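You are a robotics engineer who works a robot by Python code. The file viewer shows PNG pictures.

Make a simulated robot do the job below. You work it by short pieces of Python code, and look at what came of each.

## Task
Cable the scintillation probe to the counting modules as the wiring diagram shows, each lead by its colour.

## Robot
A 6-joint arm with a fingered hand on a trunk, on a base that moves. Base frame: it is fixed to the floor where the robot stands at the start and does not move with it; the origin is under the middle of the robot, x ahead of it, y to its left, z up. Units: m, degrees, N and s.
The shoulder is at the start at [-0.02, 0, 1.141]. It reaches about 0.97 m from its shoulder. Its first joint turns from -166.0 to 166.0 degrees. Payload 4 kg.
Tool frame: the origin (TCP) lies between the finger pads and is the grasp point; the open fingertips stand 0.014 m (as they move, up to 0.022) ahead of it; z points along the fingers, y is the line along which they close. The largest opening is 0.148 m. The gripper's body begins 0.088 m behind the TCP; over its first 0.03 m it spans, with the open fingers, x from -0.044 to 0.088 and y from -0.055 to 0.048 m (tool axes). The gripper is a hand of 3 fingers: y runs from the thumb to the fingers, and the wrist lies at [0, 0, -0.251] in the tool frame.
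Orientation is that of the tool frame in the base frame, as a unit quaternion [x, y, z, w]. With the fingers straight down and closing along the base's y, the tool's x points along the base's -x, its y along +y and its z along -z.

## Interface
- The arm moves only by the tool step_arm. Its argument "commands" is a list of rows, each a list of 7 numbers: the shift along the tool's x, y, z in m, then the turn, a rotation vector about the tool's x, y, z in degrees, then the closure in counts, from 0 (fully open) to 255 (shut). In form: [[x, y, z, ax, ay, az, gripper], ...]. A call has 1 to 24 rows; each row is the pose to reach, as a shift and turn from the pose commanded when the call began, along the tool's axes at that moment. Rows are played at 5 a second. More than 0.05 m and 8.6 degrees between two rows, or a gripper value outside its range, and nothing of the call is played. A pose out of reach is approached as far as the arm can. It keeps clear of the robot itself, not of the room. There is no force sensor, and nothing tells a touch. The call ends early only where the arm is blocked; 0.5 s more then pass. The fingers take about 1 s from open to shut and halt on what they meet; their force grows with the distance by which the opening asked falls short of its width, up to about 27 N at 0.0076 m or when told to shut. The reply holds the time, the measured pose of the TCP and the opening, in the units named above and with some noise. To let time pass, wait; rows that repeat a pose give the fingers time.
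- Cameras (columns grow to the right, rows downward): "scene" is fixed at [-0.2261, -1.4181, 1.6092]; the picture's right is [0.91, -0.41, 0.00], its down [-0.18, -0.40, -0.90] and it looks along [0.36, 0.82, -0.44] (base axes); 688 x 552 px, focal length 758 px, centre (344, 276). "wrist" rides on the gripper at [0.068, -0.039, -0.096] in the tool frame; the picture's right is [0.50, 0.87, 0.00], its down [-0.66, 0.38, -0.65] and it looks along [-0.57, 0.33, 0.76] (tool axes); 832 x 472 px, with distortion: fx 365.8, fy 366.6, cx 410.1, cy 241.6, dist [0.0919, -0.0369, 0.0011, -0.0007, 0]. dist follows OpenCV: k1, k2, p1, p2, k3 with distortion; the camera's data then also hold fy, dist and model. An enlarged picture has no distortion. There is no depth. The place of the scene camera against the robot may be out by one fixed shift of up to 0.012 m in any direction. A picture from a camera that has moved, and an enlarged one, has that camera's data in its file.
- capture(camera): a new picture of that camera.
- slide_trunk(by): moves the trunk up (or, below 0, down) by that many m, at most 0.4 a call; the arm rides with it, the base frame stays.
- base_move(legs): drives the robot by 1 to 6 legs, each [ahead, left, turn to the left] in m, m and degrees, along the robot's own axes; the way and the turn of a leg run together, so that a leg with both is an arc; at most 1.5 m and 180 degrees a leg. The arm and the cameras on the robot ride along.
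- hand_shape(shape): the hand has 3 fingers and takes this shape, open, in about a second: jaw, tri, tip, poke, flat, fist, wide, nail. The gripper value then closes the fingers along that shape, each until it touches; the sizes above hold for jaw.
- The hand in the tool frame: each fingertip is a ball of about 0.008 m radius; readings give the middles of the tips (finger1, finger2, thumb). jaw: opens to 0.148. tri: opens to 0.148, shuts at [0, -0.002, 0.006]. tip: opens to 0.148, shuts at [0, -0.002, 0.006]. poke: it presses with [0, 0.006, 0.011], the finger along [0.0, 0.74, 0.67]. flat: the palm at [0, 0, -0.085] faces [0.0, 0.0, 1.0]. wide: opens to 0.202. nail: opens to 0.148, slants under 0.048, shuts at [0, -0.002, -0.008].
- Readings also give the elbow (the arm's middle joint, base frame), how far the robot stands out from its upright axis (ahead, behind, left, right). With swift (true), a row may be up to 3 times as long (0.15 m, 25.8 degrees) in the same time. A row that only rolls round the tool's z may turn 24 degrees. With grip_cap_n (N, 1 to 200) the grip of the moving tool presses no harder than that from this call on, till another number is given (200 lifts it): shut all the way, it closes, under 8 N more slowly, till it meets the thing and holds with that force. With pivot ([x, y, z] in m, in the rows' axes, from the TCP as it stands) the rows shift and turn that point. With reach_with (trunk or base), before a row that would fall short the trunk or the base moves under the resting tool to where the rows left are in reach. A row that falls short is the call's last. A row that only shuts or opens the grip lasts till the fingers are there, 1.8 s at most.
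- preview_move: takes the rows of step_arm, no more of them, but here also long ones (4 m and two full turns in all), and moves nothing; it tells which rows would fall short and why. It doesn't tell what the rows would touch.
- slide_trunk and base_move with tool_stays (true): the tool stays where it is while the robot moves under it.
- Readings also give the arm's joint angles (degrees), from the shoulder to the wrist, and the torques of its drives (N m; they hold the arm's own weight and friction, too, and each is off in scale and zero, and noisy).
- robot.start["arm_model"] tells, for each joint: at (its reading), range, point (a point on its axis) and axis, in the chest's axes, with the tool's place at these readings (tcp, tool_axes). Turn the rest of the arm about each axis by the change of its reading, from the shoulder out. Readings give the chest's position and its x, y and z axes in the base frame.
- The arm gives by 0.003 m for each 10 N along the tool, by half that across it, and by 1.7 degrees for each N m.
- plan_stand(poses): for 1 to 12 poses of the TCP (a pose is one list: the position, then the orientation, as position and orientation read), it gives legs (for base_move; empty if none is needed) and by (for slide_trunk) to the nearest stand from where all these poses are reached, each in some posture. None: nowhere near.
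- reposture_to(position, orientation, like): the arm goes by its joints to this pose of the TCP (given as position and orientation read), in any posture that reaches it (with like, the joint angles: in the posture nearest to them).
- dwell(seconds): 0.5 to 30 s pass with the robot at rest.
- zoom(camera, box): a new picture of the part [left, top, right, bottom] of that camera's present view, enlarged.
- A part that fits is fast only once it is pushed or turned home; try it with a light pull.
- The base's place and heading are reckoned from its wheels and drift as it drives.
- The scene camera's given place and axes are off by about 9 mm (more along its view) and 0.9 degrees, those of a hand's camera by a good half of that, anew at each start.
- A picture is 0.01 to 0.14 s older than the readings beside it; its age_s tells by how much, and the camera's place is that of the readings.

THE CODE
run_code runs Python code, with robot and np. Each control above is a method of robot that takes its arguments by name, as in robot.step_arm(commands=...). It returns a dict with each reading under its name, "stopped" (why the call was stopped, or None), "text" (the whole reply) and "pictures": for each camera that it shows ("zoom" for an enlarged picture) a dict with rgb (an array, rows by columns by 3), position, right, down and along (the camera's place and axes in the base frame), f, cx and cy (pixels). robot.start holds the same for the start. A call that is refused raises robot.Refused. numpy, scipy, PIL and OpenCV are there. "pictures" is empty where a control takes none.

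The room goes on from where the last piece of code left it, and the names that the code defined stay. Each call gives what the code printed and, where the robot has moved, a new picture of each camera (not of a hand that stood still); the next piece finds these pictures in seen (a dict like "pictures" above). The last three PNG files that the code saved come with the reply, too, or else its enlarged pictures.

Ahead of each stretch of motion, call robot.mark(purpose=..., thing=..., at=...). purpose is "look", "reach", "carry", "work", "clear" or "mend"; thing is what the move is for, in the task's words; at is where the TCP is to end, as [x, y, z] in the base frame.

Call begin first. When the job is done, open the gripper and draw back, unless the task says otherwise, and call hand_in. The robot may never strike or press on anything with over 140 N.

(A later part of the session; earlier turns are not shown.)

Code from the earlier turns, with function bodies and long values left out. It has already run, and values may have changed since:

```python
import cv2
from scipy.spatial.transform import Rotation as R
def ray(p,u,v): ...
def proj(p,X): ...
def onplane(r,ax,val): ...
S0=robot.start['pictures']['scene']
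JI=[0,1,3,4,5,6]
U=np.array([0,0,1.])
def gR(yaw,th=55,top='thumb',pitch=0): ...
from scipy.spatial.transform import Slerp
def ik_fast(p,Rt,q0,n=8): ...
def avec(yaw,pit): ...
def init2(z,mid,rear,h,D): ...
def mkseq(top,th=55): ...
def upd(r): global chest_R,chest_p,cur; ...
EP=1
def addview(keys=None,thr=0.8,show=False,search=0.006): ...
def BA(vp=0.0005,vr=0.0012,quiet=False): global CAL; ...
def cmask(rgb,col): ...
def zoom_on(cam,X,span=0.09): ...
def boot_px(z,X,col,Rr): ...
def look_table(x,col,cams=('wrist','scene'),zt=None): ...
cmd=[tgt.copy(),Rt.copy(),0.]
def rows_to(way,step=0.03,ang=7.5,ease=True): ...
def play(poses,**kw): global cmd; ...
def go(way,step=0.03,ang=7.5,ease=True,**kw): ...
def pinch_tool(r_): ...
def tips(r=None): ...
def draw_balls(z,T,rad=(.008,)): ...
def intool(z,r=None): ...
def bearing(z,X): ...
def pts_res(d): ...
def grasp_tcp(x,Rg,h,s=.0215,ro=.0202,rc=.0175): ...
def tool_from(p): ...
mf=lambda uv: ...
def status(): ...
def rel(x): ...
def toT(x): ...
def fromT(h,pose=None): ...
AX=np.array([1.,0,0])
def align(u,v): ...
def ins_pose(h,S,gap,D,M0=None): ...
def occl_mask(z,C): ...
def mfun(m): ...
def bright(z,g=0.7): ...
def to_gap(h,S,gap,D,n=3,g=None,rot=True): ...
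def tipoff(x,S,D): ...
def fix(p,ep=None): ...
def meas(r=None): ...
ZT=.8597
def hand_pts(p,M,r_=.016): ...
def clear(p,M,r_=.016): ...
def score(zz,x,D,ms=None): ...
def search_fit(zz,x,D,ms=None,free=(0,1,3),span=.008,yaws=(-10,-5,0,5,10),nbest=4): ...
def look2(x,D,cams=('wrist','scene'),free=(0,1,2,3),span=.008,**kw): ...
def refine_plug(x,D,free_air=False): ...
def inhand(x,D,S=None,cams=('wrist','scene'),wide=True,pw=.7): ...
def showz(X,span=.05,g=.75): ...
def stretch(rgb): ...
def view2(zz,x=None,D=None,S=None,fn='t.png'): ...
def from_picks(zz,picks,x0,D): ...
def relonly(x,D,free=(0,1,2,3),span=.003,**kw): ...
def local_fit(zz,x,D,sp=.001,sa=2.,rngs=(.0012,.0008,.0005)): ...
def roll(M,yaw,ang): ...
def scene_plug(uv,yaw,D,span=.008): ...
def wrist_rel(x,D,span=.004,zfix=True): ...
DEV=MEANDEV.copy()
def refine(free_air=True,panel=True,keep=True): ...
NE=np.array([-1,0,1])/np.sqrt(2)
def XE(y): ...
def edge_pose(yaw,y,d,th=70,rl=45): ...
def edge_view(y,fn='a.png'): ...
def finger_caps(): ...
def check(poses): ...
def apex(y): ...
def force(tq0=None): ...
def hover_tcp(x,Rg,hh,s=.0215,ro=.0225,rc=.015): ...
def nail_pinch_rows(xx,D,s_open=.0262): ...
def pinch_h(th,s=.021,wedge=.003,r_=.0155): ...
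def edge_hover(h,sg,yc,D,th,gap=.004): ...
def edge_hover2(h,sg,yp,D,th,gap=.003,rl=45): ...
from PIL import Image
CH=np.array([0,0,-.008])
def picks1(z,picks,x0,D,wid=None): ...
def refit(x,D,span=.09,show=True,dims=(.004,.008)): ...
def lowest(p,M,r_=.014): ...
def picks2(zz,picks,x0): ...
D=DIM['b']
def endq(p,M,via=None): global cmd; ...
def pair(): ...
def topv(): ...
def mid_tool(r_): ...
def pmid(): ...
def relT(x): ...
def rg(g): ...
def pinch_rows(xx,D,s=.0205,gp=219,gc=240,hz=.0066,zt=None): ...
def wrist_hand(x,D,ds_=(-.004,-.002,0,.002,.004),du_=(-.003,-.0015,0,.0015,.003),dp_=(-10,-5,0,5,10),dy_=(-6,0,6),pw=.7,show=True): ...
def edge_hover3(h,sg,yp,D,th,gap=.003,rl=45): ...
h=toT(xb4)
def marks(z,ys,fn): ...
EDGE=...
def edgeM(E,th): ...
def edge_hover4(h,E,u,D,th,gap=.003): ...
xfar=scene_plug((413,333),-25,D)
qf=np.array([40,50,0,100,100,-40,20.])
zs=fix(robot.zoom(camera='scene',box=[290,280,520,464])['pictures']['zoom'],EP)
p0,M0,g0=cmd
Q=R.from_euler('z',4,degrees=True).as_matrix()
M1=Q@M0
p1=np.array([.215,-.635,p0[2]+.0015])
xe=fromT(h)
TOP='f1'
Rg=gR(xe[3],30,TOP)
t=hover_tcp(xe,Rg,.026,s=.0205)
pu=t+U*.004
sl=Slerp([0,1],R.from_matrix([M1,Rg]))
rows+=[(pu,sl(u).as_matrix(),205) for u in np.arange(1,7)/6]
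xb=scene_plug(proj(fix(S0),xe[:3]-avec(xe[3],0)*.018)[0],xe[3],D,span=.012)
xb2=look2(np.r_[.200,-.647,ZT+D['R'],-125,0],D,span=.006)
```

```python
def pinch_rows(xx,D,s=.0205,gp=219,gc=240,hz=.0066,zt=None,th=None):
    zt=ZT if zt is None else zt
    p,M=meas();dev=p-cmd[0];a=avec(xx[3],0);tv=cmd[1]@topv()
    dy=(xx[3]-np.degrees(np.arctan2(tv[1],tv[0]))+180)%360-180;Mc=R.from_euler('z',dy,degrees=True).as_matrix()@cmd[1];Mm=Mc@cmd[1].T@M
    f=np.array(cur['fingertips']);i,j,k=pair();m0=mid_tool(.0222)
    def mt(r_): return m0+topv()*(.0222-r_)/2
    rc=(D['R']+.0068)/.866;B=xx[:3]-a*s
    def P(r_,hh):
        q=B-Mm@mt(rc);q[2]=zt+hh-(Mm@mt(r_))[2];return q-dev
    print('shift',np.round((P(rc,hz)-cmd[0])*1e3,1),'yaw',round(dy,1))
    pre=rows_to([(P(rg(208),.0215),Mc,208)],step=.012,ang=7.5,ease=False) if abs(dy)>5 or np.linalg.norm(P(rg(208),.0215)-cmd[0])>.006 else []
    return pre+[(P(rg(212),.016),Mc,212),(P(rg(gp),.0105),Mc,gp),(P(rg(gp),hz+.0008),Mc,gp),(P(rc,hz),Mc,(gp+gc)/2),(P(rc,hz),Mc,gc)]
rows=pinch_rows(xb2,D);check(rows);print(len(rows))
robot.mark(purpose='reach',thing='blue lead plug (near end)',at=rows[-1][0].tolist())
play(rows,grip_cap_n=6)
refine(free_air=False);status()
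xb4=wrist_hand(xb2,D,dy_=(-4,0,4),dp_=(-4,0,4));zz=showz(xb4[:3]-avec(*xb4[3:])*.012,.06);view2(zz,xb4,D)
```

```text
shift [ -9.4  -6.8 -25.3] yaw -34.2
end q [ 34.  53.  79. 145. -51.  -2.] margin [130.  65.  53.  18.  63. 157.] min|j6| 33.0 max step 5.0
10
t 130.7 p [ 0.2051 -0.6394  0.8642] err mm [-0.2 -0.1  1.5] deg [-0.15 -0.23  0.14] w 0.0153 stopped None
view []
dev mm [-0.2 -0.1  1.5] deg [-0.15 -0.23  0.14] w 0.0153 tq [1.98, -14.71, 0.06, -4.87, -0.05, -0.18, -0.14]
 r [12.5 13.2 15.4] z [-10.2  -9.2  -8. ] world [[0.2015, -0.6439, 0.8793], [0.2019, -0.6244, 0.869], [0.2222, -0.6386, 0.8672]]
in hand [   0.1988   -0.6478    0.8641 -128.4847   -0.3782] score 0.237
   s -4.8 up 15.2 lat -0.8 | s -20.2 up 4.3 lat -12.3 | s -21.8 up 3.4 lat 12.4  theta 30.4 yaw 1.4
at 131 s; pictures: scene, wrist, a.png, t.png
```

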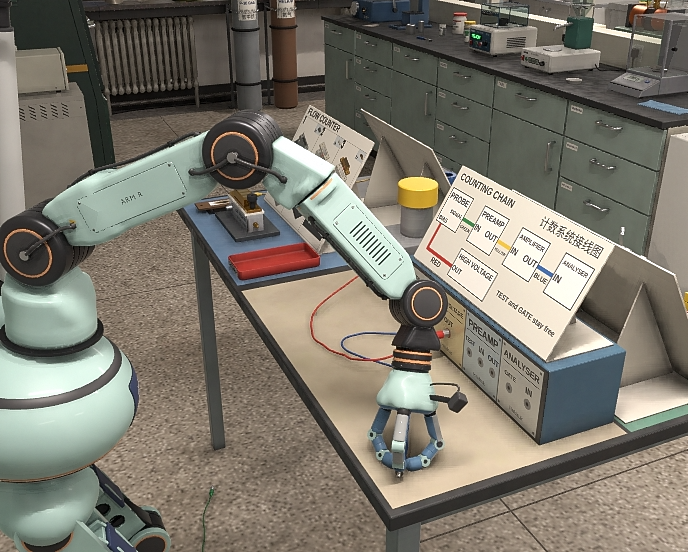

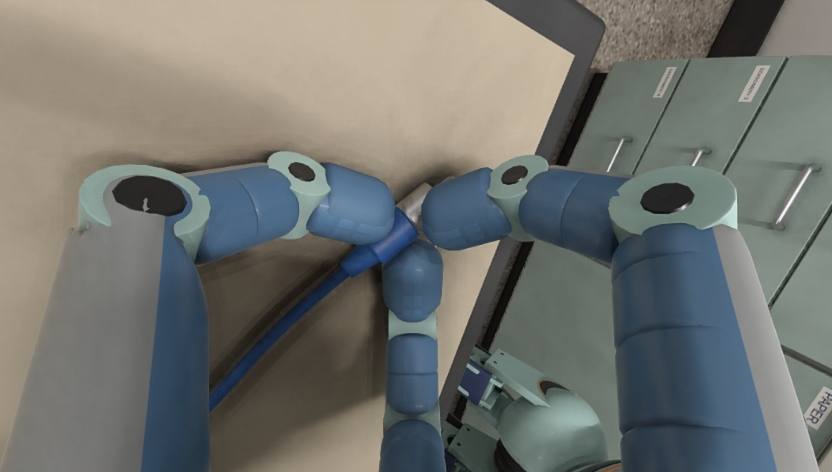

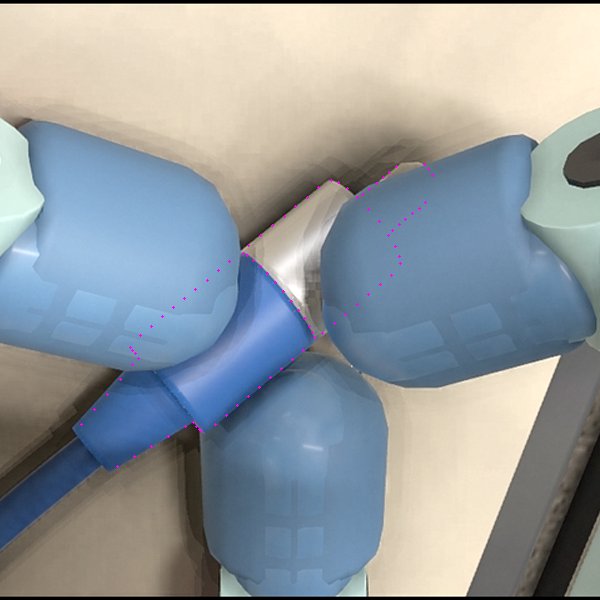

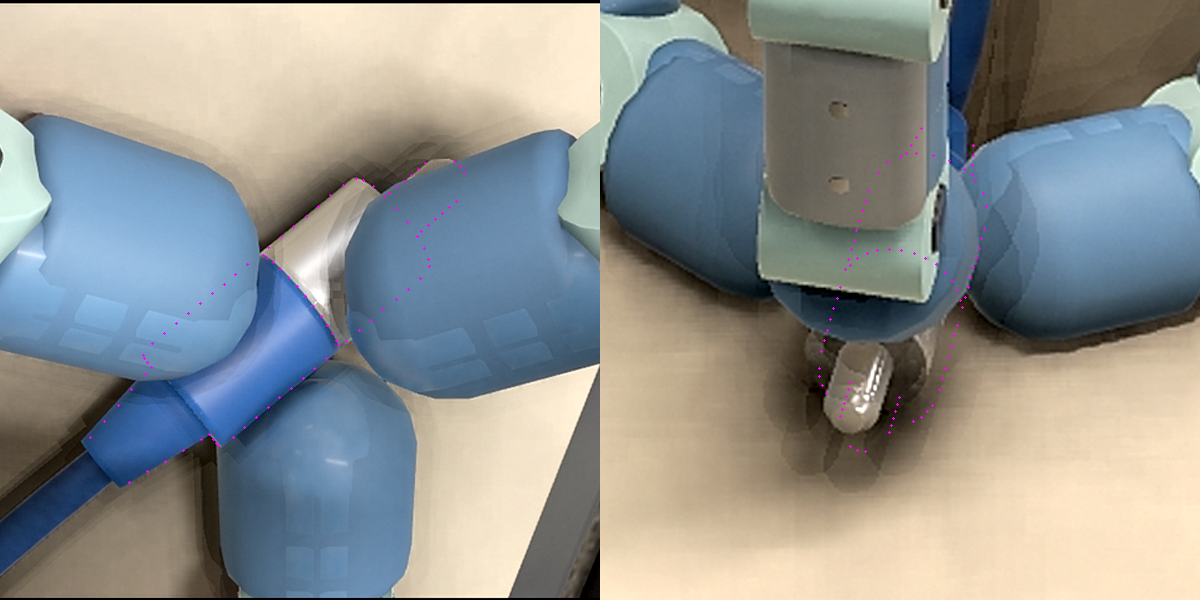

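```python
xb4[2]+=.0008;h=toT(xb4);E=EDGE['front-'];YP=-.615
pe,Me=edge_hover4(h,E,YP,D,48,gap=.004)
p0,M0,g0=cmd;sl=Slerp([0,1],R.from_matrix([M0,Me]))
way=[(p0+U*.016+[-.004,0,0],sl(.05).as_matrix(),g0),(np.array([.175,-.632,.892]),sl(.55).as_matrix(),g0),(pe+NE*.012+U*.006,sl(.95).as_matrix(),g0),(pe,Me,g0)]
rows=rows_to(way,step=.014,ang=6.5);check(rows);print(len(rows),pe)
for p,M,g in rows[::2]+rows[-1:]:
    l=lowest(p,M,.015);k=min(l,key=l.get);xx=fromT(h,(p+DEV,M));print(np.round(p,3),k,l[k],'plug',np.round(xx,3),clear(p,M))
M68=edgeM(E,68);pc=E['ap'](YP)+E['N']*.005-M68@CH-DEV;Mi=gR(0,75,TOP)
check(rows_to(way+[(pc,M68,255)]));check(rows_to(way+[(pc,M68,255),(pc+NE*.03,M68,255),(CAL['F']['an_in']-AX*.022,Mi,255)]));
```

```text
end q [ 43.  48. 131.  11. -66. 118.] margin [120.  68.  14.  20.  49.  54.] min|j6| 26.0 max step 25.0
12 [ 0.1359 -0.6262  0.8703]
[ 0.203 -0.639  0.875] f2tip -3 plug [   0.195   -0.647    0.875 -127.669   -0.291] {}
[ 0.196 -0.638  0.885] f2tip 5 plug [   0.189   -0.646    0.886 -123.115    0.361] {}
[ 0.185 -0.635  0.891] f2tip 9 plug [   0.179   -0.643    0.892 -117.346    2.102] {}
[ 0.169 -0.631  0.892] f2k1 8 plug [   0.164   -0.64     0.893 -111.707    4.929] {}
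[ 0.138 -0.627  0.889] f2tip 10 plug [   0.134   -0.636    0.891 -106.817    8.496] {}
[ 0.129 -0.626  0.881] f2tip 13 plug [   0.125   -0.635    0.884 -103.517   11.674] {}
[ 0.136 -0.626  0.87 ] thtip 4 plug [   0.132   -0.635    0.873 -102.879   12.379] {}
end q [ 30.  58. 123.  42. -77. 114.] margin [121.  60.  14.  24.  38.  54.] min|j6| 26.0 max step 29.0
end q [ 47.  63.  80. -58. -59.  91.] margin [110.  55.  15.  24.  20.  54.] min|j6| 26.0 max step 26.0
at 131 s; pictures: none, as the robot has not moved
```

```python
rows=rows_to(way,step=.012,ang=4.5)
robot.mark(purpose='carry',thing='blue lead plug to the table edge for a three-finger grip',at=pe.tolist())
play(rows,grip_cap_n=6)
refine();status()
x=wrist_hand(fromT(h),D);zz=showz(x[:3]-avec(*x[3:])*.012,.06);view2(zz,x,D);edge_view(YP,'b.png')
```

```text
t 134.4 p [ 0.1349 -0.6247  0.8701] err mm [-1.   1.5 -0.2] deg [-0.08  0.18  0.02] w 0.0118 stopped None
view []
dev mm [-1.2  1.  -0.1] deg [-0.08  0.18  0.02] w 0.0118 tq [2.32, -13.62, 0.02, -2.41, -0.06, -1.1, -0.07]
 r [11.4 13.2 13.4] z [-9.6 -9.2 -8.5] world [[0.1243, -0.6256, 0.8809], [0.1252, -0.6144, 0.863], [0.1423, -0.6141, 0.8787]]
in hand [  0.1345  -0.637    0.871  -98.8575   9.8085] score 0.214
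   s -7.9 up 16.4 lat -0.5 | s -22.0 up 5.8 lat -12.1 | s -22.2 up 5.3 lat 11.2  theta 35.0 yaw 0.6
at 134 s; pictures: scene, wrist, a.png, t.png, b.png
```

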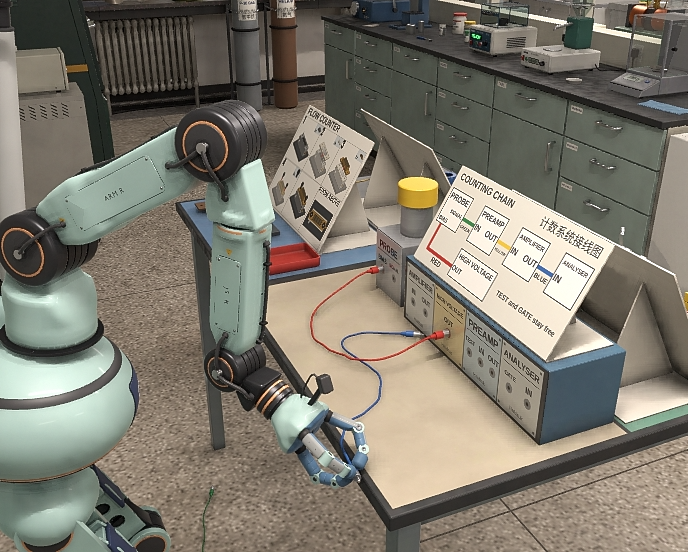

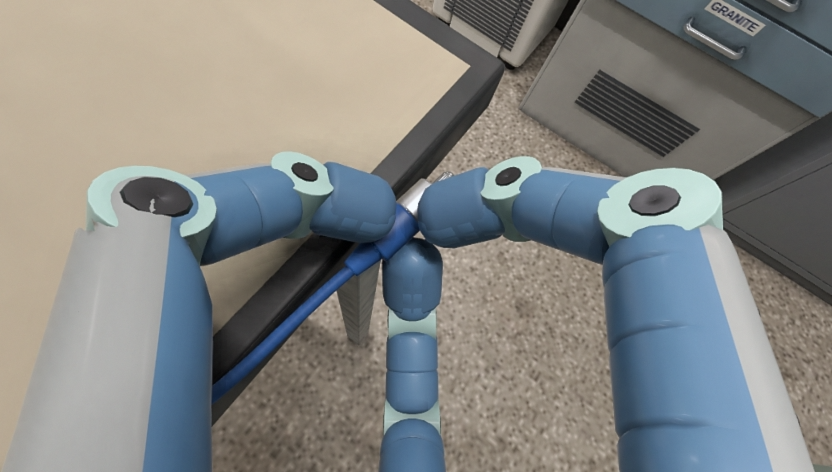

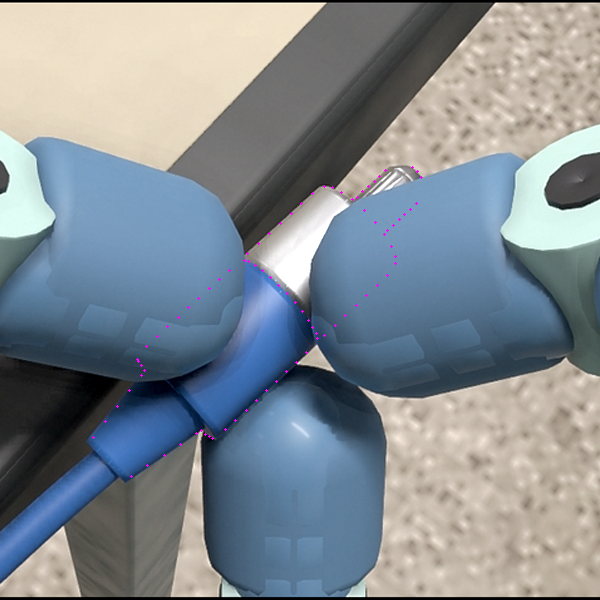

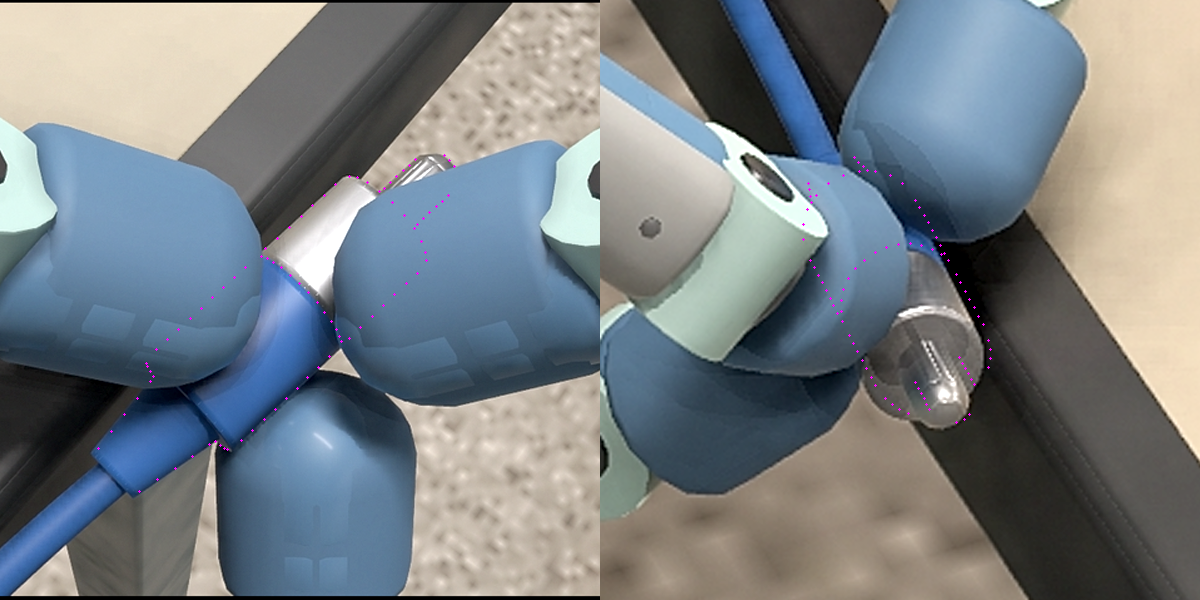

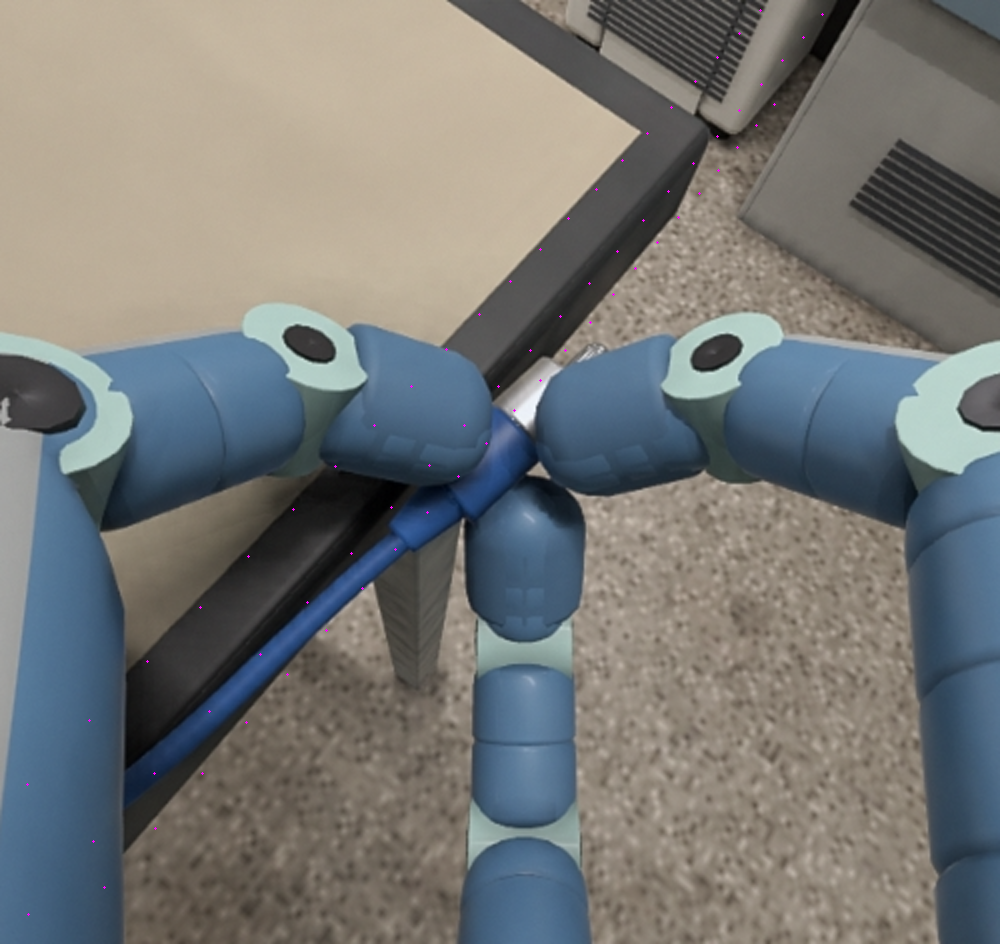

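```python
def chuck_rows(x,E,D,th=68,go_=226,fw=.001):
    p0,M0,g0=cmd;mid,lat=pmid();a=avec(*x[3:]);B=x[:3]+a*((mid-x[:3])@a);e=avec(E['yaw'],0);N=E['N']
    u=B[0] if abs(E['yaw'])<45 else B[1];A=E['ap'](u);L=np.cross(N,e);off=(B-A)@L;hgt=(B-A)@N
    tch=hgt-D['R']-.005*max(0,a@N);print('height',round(hgt*1e3,1),'lateral',round(off*1e3,1),'travel',round(tch*1e3,1))
    M1=edgeM(E,th);pt=p0-N*tch-L*off;c0=pt+M0@CH
    c1=A+N*(D['R']-.0012)+e*(.0068*np.cos(np.radians(th))+fw)-DEV;sl=Slerp([0,1],R.from_matrix([M0,M1]))
    rows=[(p0+(pt-p0)*.6,M0,g0),(pt-N*.0005,M0,g0),(pt-N*.0015,M0,go_)]
    for uu,v in((.35,.25),(.7,.6),(1,1)):
        Mu=sl(v).as_matrix();rows.append((c0+(c1-c0)*uu-Mu@CH,Mu,go_))
    return rows+[(rows[-1][0],M1,255)]
rows=chuck_rows(x,E,D);check(rows)
robot.mark(purpose='reach',thing='blue lead plug (three-finger grip at the table edge)',at=rows[-1][0].tolist())
play(rows,grip_cap_n=8)
refine();status()
xg=np.r_[apex(-.636)+NE*D['R'],-90,0];zz=showz(xg[:3]+[0,.014,0],.06);view2(zz,xg,D)
```

```text
height 11.3 lateral -0.2 travel 4.0
end q [ 31.  58. 122.  41. -77. 114.] margin [121.  60.  16. 123.  38.  54.] min|j6| 66.0 max step 11.0
t 136.9 p [ 0.1453 -0.6256  0.8641] err mm [-0.5  1.8  3.3] deg [ 0.02 -0.09  0.77] w 0.0 stopped None
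view []
dev mm [-1.1  1.1  0.6] deg [ 0.02 -0.09  0.77] w 0.0 tq [0.49, -11.72, -0.02, -1.93, -0.41, 0.81, -0.11]
 r [ 3.9 10.4  8.7] z [-6.  -4.7 -4.8] world [[0.1408, -0.6223, 0.8659], [0.1389, -0.6206, 0.8534], [0.1515, -0.6202, 0.8653]]
at 137 s; pictures: scene, wrist, t.png
```

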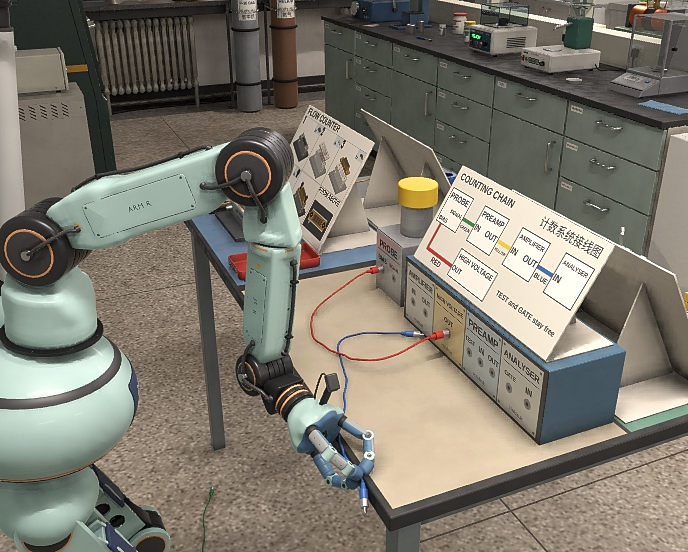

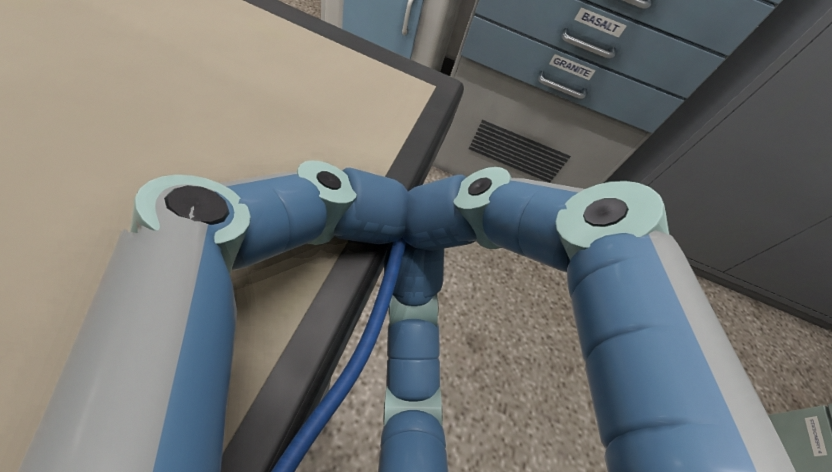

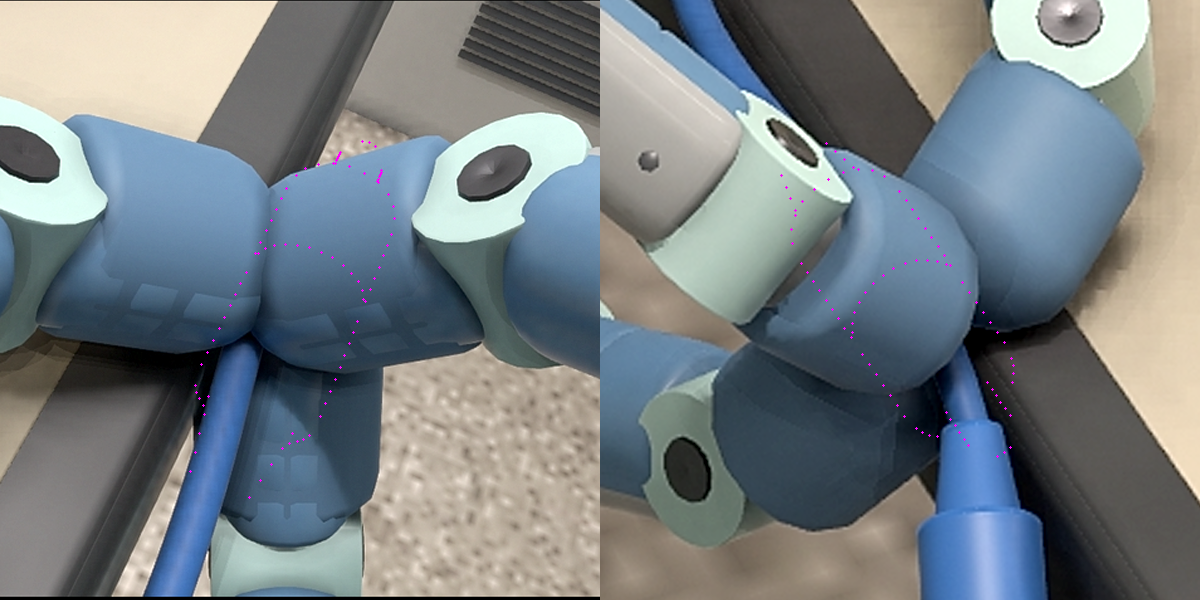

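```python
refine(free_air=False,panel=False);status()
C=tips().mean(0)
zz=showz(C,.12);view2(zz,fn='t.png')
z2=showz(C,.045)
ims=[]
for z in z2:
    im=np.ascontiguousarray(stretch(z['rgb']))
    for t_ in tips():
        u=proj(z,t_)[0];cv2.circle(im,(int(u[0]),int(u[1])),int(.008*z['f']/((t_-z['position'])@z['along'])),(255,255,0),1)
    for yy in np.arange(-.67,-.57,.004):
        u=proj(z,apex(yy))[0];cv2.circle(im,(int(u[0]),int(u[1])),2,(255,0,255),-1)
    ims.append(im)
Image.fromarray(np.hstack(ims)).save('a.png')
zs=fix(robot.zoom(camera='scene',box=[250,310,520,526])['pictures']['zoom'],EP);Image.fromarray(zs['rgb']).resize((1100,883),Image.LANCZOS).save('b.png')
print(cur['text'])
```

```text
dev mm [-0.5  1.8  3.3] deg [ 0.02 -0.09  0.77] w 0.0 tq [0.49, -11.72, -0.02, -1.93, -0.41, 0.81, -0.11]
 r [ 3.9 10.4  8.7] z [-6.  -4.7 -4.8] world [[0.1414, -0.6215, 0.8686], [0.1395, -0.6199, 0.8561], [0.1521, -0.6194, 0.868]]
clock: 136.9
position: [0.1446, -0.6263, 0.8631]
orientation: [-0.559, 0.567, -0.534, -0.285]
grip_width: 0.0
shape: nail
fingertips: [[0.0036, 0.0016, -0.006], [-0.008, 0.0066, -0.0047], [0.0001, -0.0087, -0.0048]]
joint angles: [31.3, 57.2, 0.0, 123.3, 40.2, -76.9, 114.1]
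joint torques: [0.49, -11.72, -0.02, -1.93, -0.41, 0.81, -0.11]
elbow: [0.0858, -0.3793, 1.2766]
joints allow a turn about the tool's z of: [50.0, -280.0]
trunk travel left (down, up): [-0.289, 0.028]
robot x, y, heading: [-0.1962, -0.201, -0.4]
stands out: [0.395, 0.267, 0.351, 0.434]
chest position: [-0.2478, -0.2012, 1.1426]
chest axes: [[0.9934, -0.0043, -0.115], [0.0042, 1.0, -0.0006], [0.115, 0.0001, 0.9934]]
at 137 s; pictures: t.png, a.png, b.png
```

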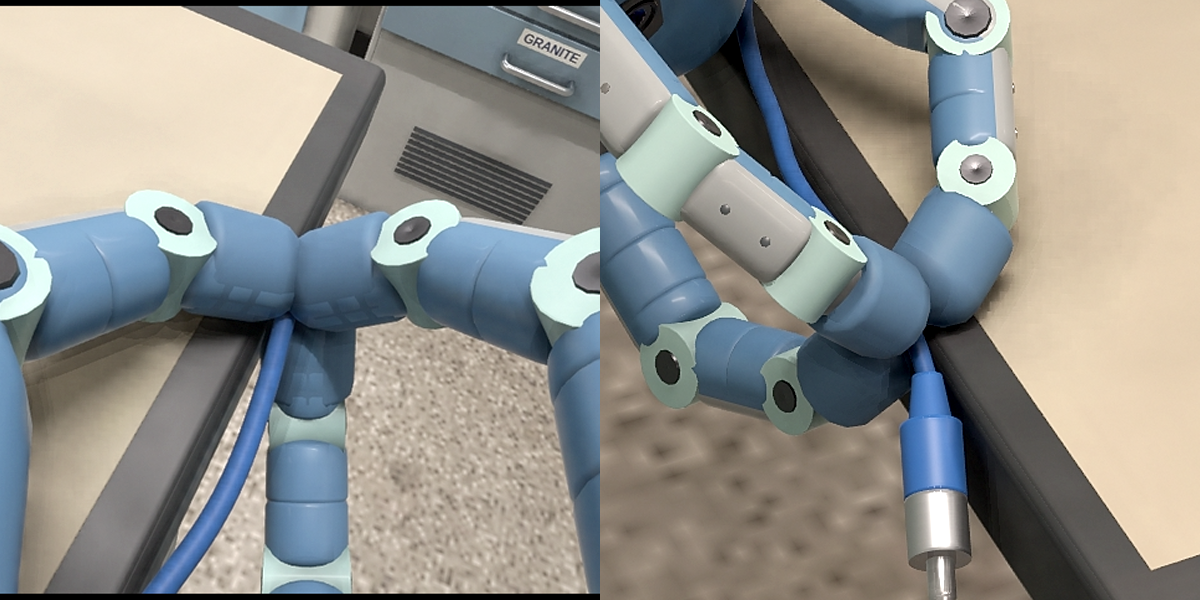

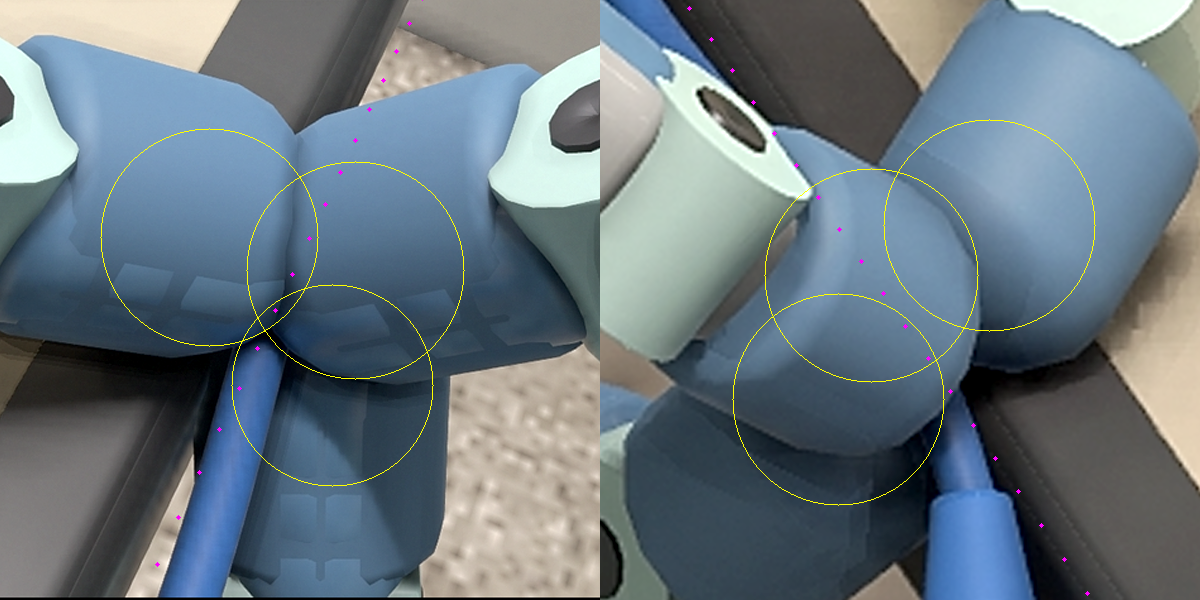

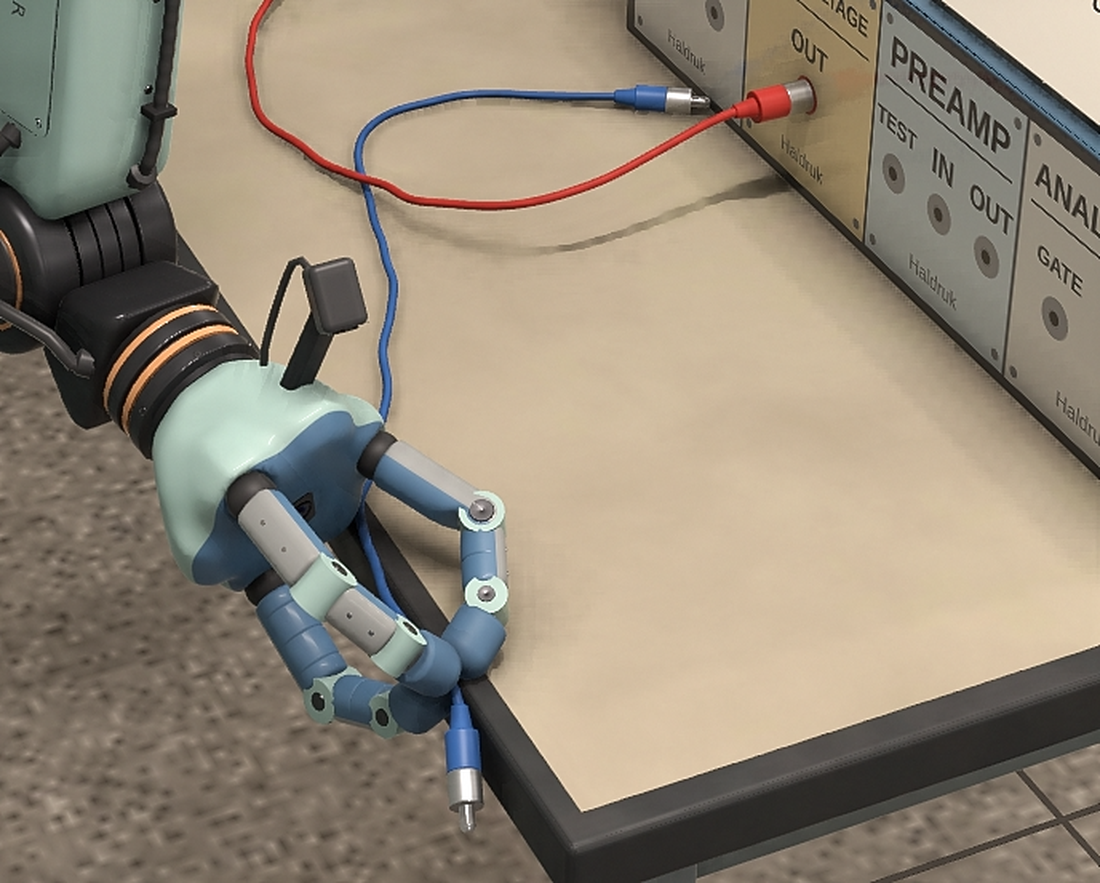

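```python
p0,M0,g0=cmd
robot.mark(purpose='mend',thing='blue lead (lift the hanging plug back over the table by its cord)',at=[.23,-.60,.94])
play([(p0+NE*.002+U*.002,M0,255),(p0+NE*.005+U*.004,M0,255)])
refine(free_air=False,panel=False);status();T=tips();print('d',[round(np.linalg.norm(T[i]-T[j])*1e3,1) for i,j in((1,2),(0,1),(0,2))],'NE',[round((t_-apex(-.62))@NE*1e3,1) for t_ in T])
C=T.mean(0);z2=showz(C,.06);ims=[]
for z in z2:
    im=np.ascontiguousarray(stretch(z['rgb']))
    for yy in np.arange(-.67,-.57,.004):
        u=proj(z,apex(yy))[0];cv2.circle(im,(int(u[0]),int(u[1])),2,(255,0,255),-1)
    ims.append(im)
Image.fromarray(np.hstack(ims)).save('a.png')
```

```text
t 137.8 p [ 0.1423 -0.6253  0.867 ] err mm [-0.1  2.1 -1.4] deg [-0.08  0.12  0.24] w 0.0 stopped None
dev mm [-0.1  2.1 -1.4] deg [-0.08  0.12  0.24] w 0.0 tq [1.26, -14.22, 0.11, -1.94, 0.02, -1.34, -0.12]
 r [3.9 9.6 7.7] z [-6.  -5.4 -5.9] world [[0.1384, -0.6212, 0.8714], [0.138, -0.6185, 0.8594], [0.1476, -0.6187, 0.8717]]
d [np.float64(15.6), np.float64(12.3), np.float64(9.5)] NE [np.float64(13.8), np.float64(5.7), np.float64(7.5)]
at 138 s; pictures: scene, wrist, a.png
```

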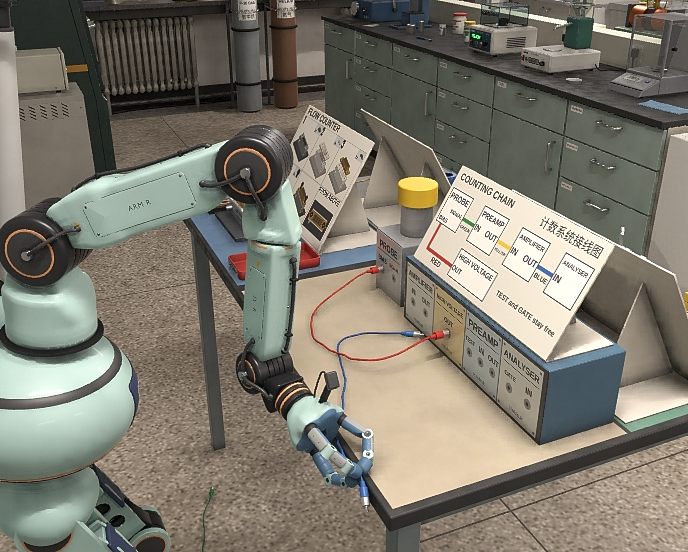

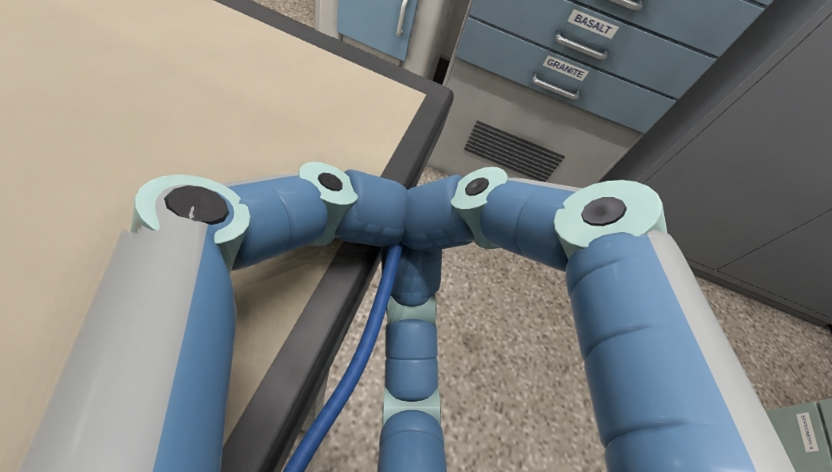

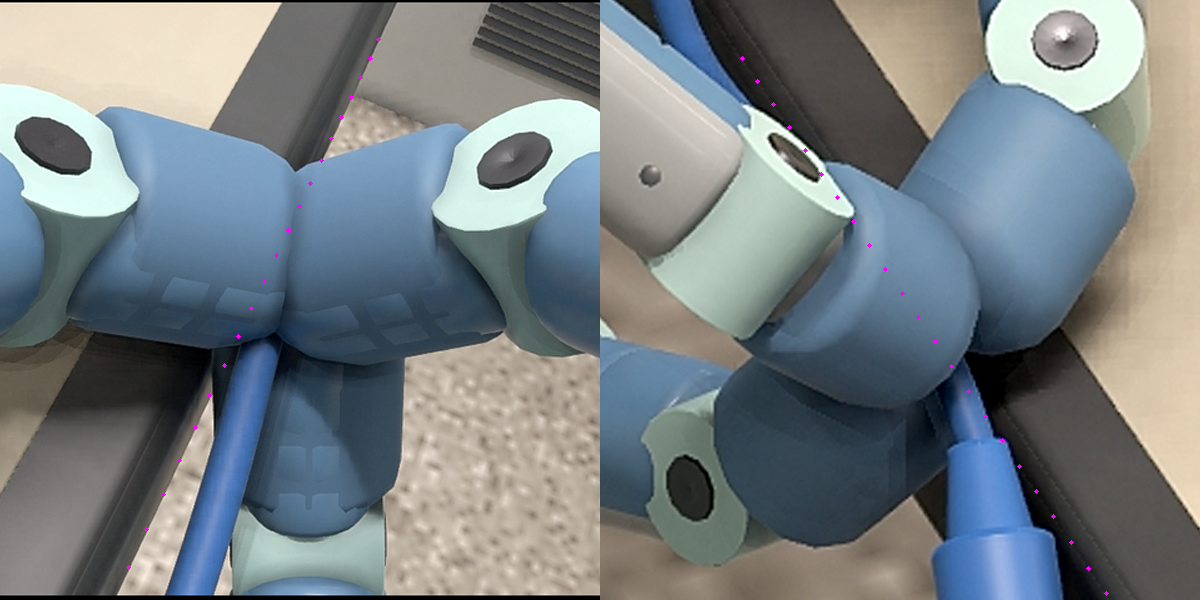

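```python
p0,M0,g0=cmd
way=[(p0+[-.003,0,.03],M0,255),(np.array([.158,p0[1],.934]),M0,255),(np.array([.235,p0[1]+.02,.938]),M0,255)]
rows=rows_to(way,step=.024);check(rows);print(len(rows),[min(lowest(p,M,.008).values()) for p,M,g in rows])
play(rows)
refine(panel=False);status();T=tips();print('d',[round(np.linalg.norm(T[i]-T[j])*1e3,1) for i,j in((1,2),(0,1),(0,2))])
zz=showz(T.mean(0)-U*.015,.11);view2(zz)
```

```text
end q [ 23.  47. 116.  54. -66. 100.] margin [132.  65.  20. 110.  39.  59.] min|j6| 66.0 max step 4.0
7 [5, 18, 28, 31, 32, 33, 33]
t 139.9 p [ 0.2337 -0.6055  0.9373] err mm [-1.3  1.9 -0.7] deg [-0.07  0.1   0.18] w 0.0 stopped None
dev mm [-1.3  1.1 -0.2] deg [-0.07  0.1   0.18] w 0.0 tq [2.26, -15.25, -0.07, -3.46, -0.25, -1.21, 0.0]
 r [3.9 9.2 7.7] z [-6.7 -6.1 -5.9] world [[0.2294, -0.6015, 0.942], [0.2292, -0.599, 0.9309], [0.2391, -0.5997, 0.9425]]
d [np.float64(15.3), np.float64(11.5), np.float64(9.9)]
at 142 s; pictures: scene, wrist, t.png
```

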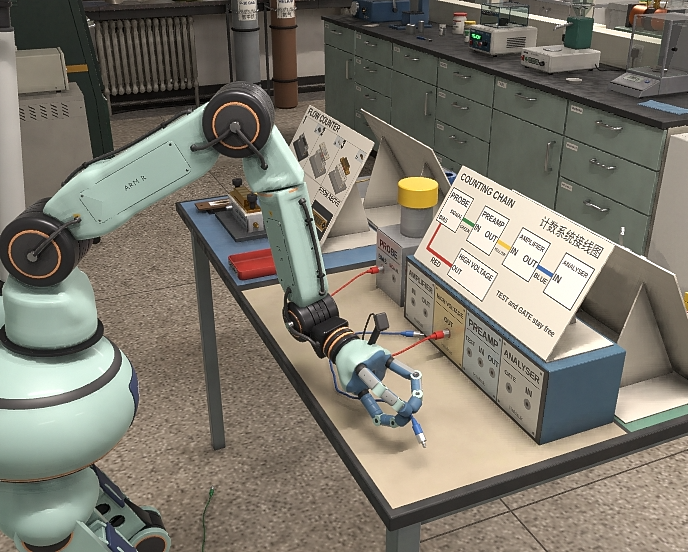

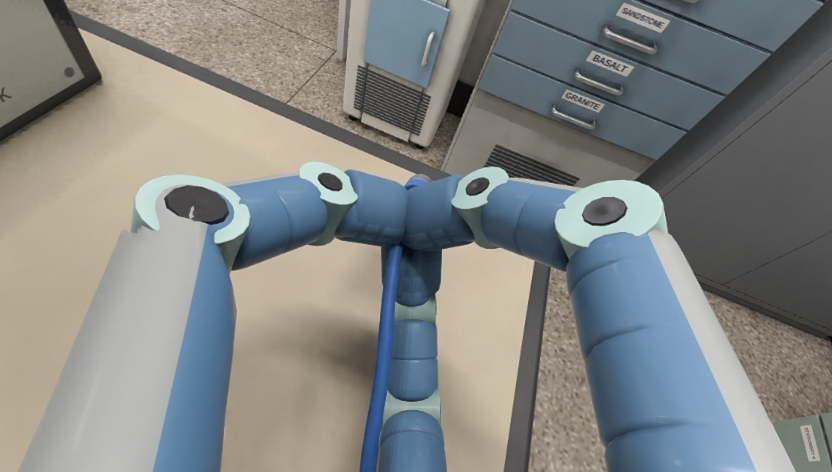

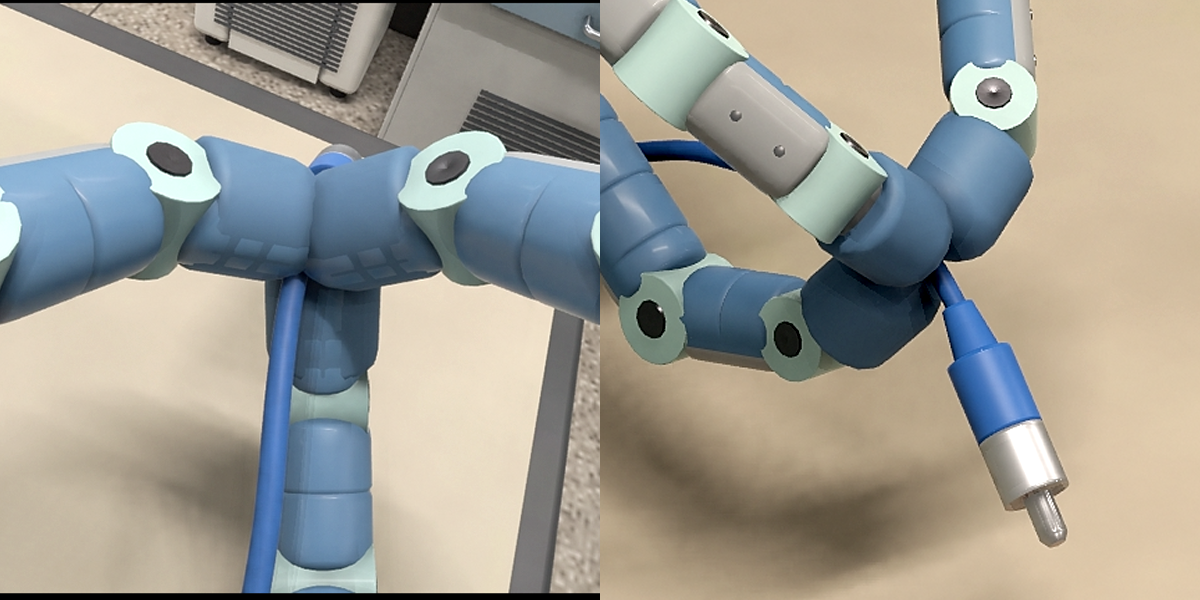

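```python
p0,M0,g0=cmd
Rg=gR(-95,30,TOP);sl=Slerp([0,1],R.from_matrix([M0,Rg]))
p1=np.array([.225,-.605,.874])
way=[(np.array([.232,-.608,.915]),sl(.5).as_matrix(),255),(np.array([.227,-.606,.888]),sl(.92).as_matrix(),255),(p1,Rg,255)]
rows=rows_to(way,step=.012,ang=6.5)
rows+=[(p1,Rg,205),(p1+U*.008+[0,-.006,0],Rg,205)]
check(rows);print(len(rows),[min(lowest(p,M,.008).values()) for p,M,g in rows])
robot.mark(purpose='mend',thing='blue lead plug (lay it on the mat)',at=p1.tolist())
play(rows)
refine();status()
zz=showz(np.array([.22,-.64,.866]),.11);view2(zz)
```

```text
end q [ 32.  43.  97. 130. -31. -13.] margin [132.  73.  30.  34.  54.  76.] min|j6| 28.0 max step 17.0
13 [34, 34, 35, 35, 35, 32, 27, 21, 15, 7, -2, -2, 6]
t 145.5 p [ 0.2248 -0.6099  0.8832] err mm [-0.2  1.1  1.2] deg [ 0.1  -0.11 -0.09] w 0.0286 stopped None
view []
dev mm [-1.1  0.9  0.2] deg [ 0.1  -0.11 -0.09] w 0.0286 tq [2.52, -15.81, -0.05, -5.91, -0.26, -0.2, -0.12]
 r [21.1 22.7 23.1] z [-8.4 -7.4 -8.5] world [[0.2221, -0.6241, 0.9], [0.2057, -0.5948, 0.8828], [0.245, -0.5975, 0.8837]]
at 145 s; pictures: scene, wrist, t.png
```

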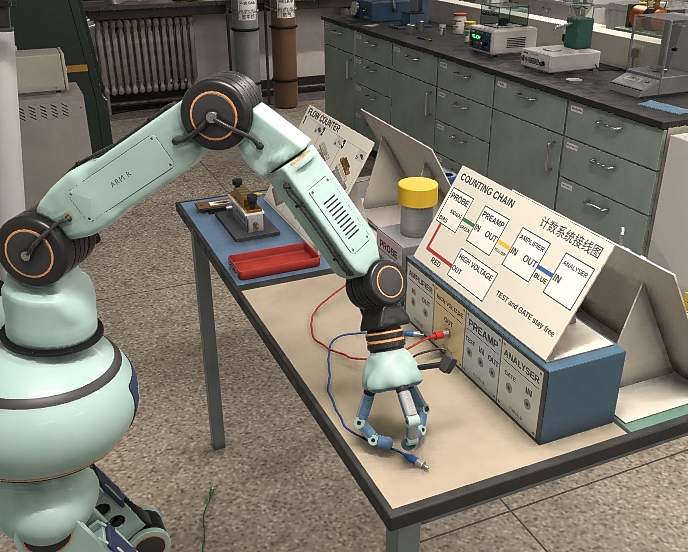

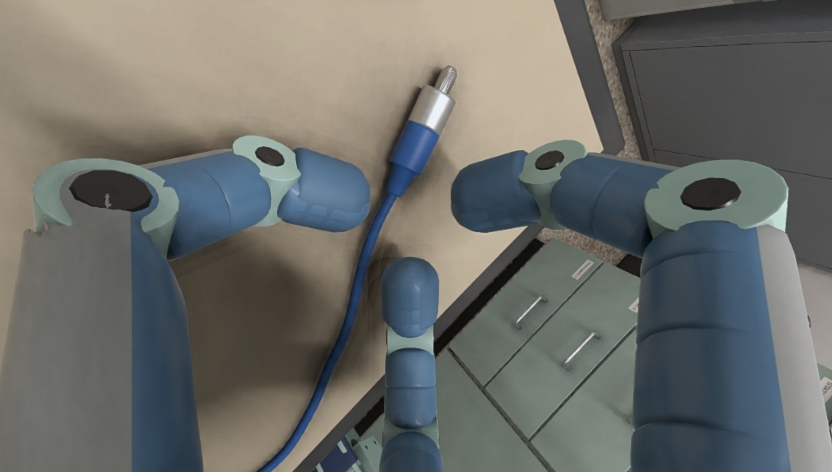

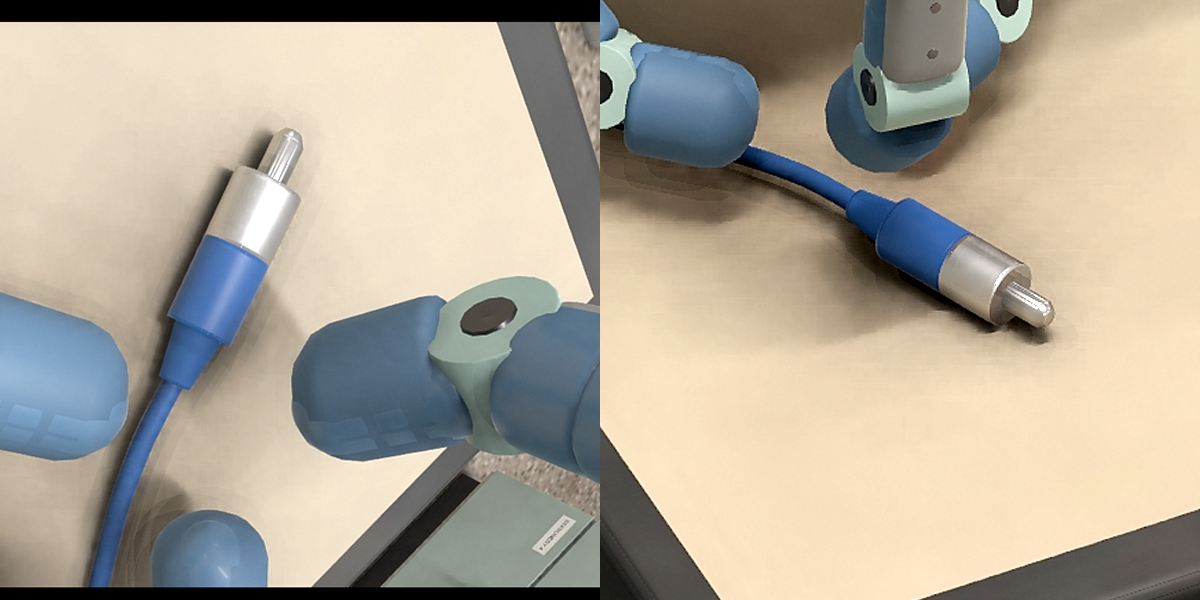

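```python
xp=picks2(zz,[(0,.009,(290,130)),(0,-.0375,(177,383)),(1,.009,(452,318)),(1,-.0375,(252,202))],np.r_[.23,-.655,.866,-70,0]);xp[2]=ZT+D['R'];xp[4]=0
xb2=look2(xp,D,span=.003)
def cordpts(pic,col,z0=ZT+.002,box=None):
    m=cmask(pic['rgb'],col);v,u=np.nonzero(m)
    P=np.array([onplane(ray(pic,a,b),2,z0) for a,b in zip(u[::3],v[::3])]);return P
def plan_view(pics,fn='a.png',xr=(.10,.46),yr=(-.74,.06),z0=ZT+.002,k=1400):
    out=[]
    for pic in pics:
        ys=np.arange(yr[1],yr[0],-1/k);xs=np.arange(xr[1],xr[0],-1/k);X,Y=np.meshgrid(xs,ys,indexing='ij')
        P=np.stack([X,Y,X*0+z0],-1).reshape(-1,3);uv=proj(pic,P).reshape(X.shape+(2,)).astype(np.float32)
        im=cv2.remap(pic['rgb'],uv[...,0],uv[...,1],cv2.INTER_CUBIC)
        for yy in np.arange(np.ceil(yr[0]*10)/10,yr[1],.1):
            c=int((yr[1]-yy)*k);cv2.line(im,(c,0),(c,8),(0,255,255),1);cv2.putText(im,'%.1f'%yy,(c-15,22),0,.45,(0,255,255),1)
        for xx in np.arange(np.ceil(xr[0]*10)/10,xr[1],.1):
            r_=int((xr[1]-xx)*k);cv2.line(im,(0,r_),(8,r_),(0,255,255),1);cv2.putText(im,'%.1f'%xx,(10,r_+4),0,.45,(0,255,255),1)
        out.append(im)
    Image.fromarray(np.vstack(out)).save(fn)
def scene_table(): return fix(robot.zoom(camera='scene',box=[225,240,565,513])['pictures']['zoom'],EP)
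plan_view([scene_table()])
```

```text
picks [  0.2402  -0.6468   0.8654 -66.6437  -0.925 ] [ 0.2  0.9 -0.   2.2  1.2  0.2  1.8  0.8  0.1 -0. ]
fit [  0.2399  -0.6471   0.8653 -68.1994   0.    ] score 0.285
  s -28.0 dist 35.6 up 34.7
  s -61.3 dist 21.5 up 17.6
  s -44.2 dist 29.6 up 18.5
at 145 s; pictures: t.png, a.png
```

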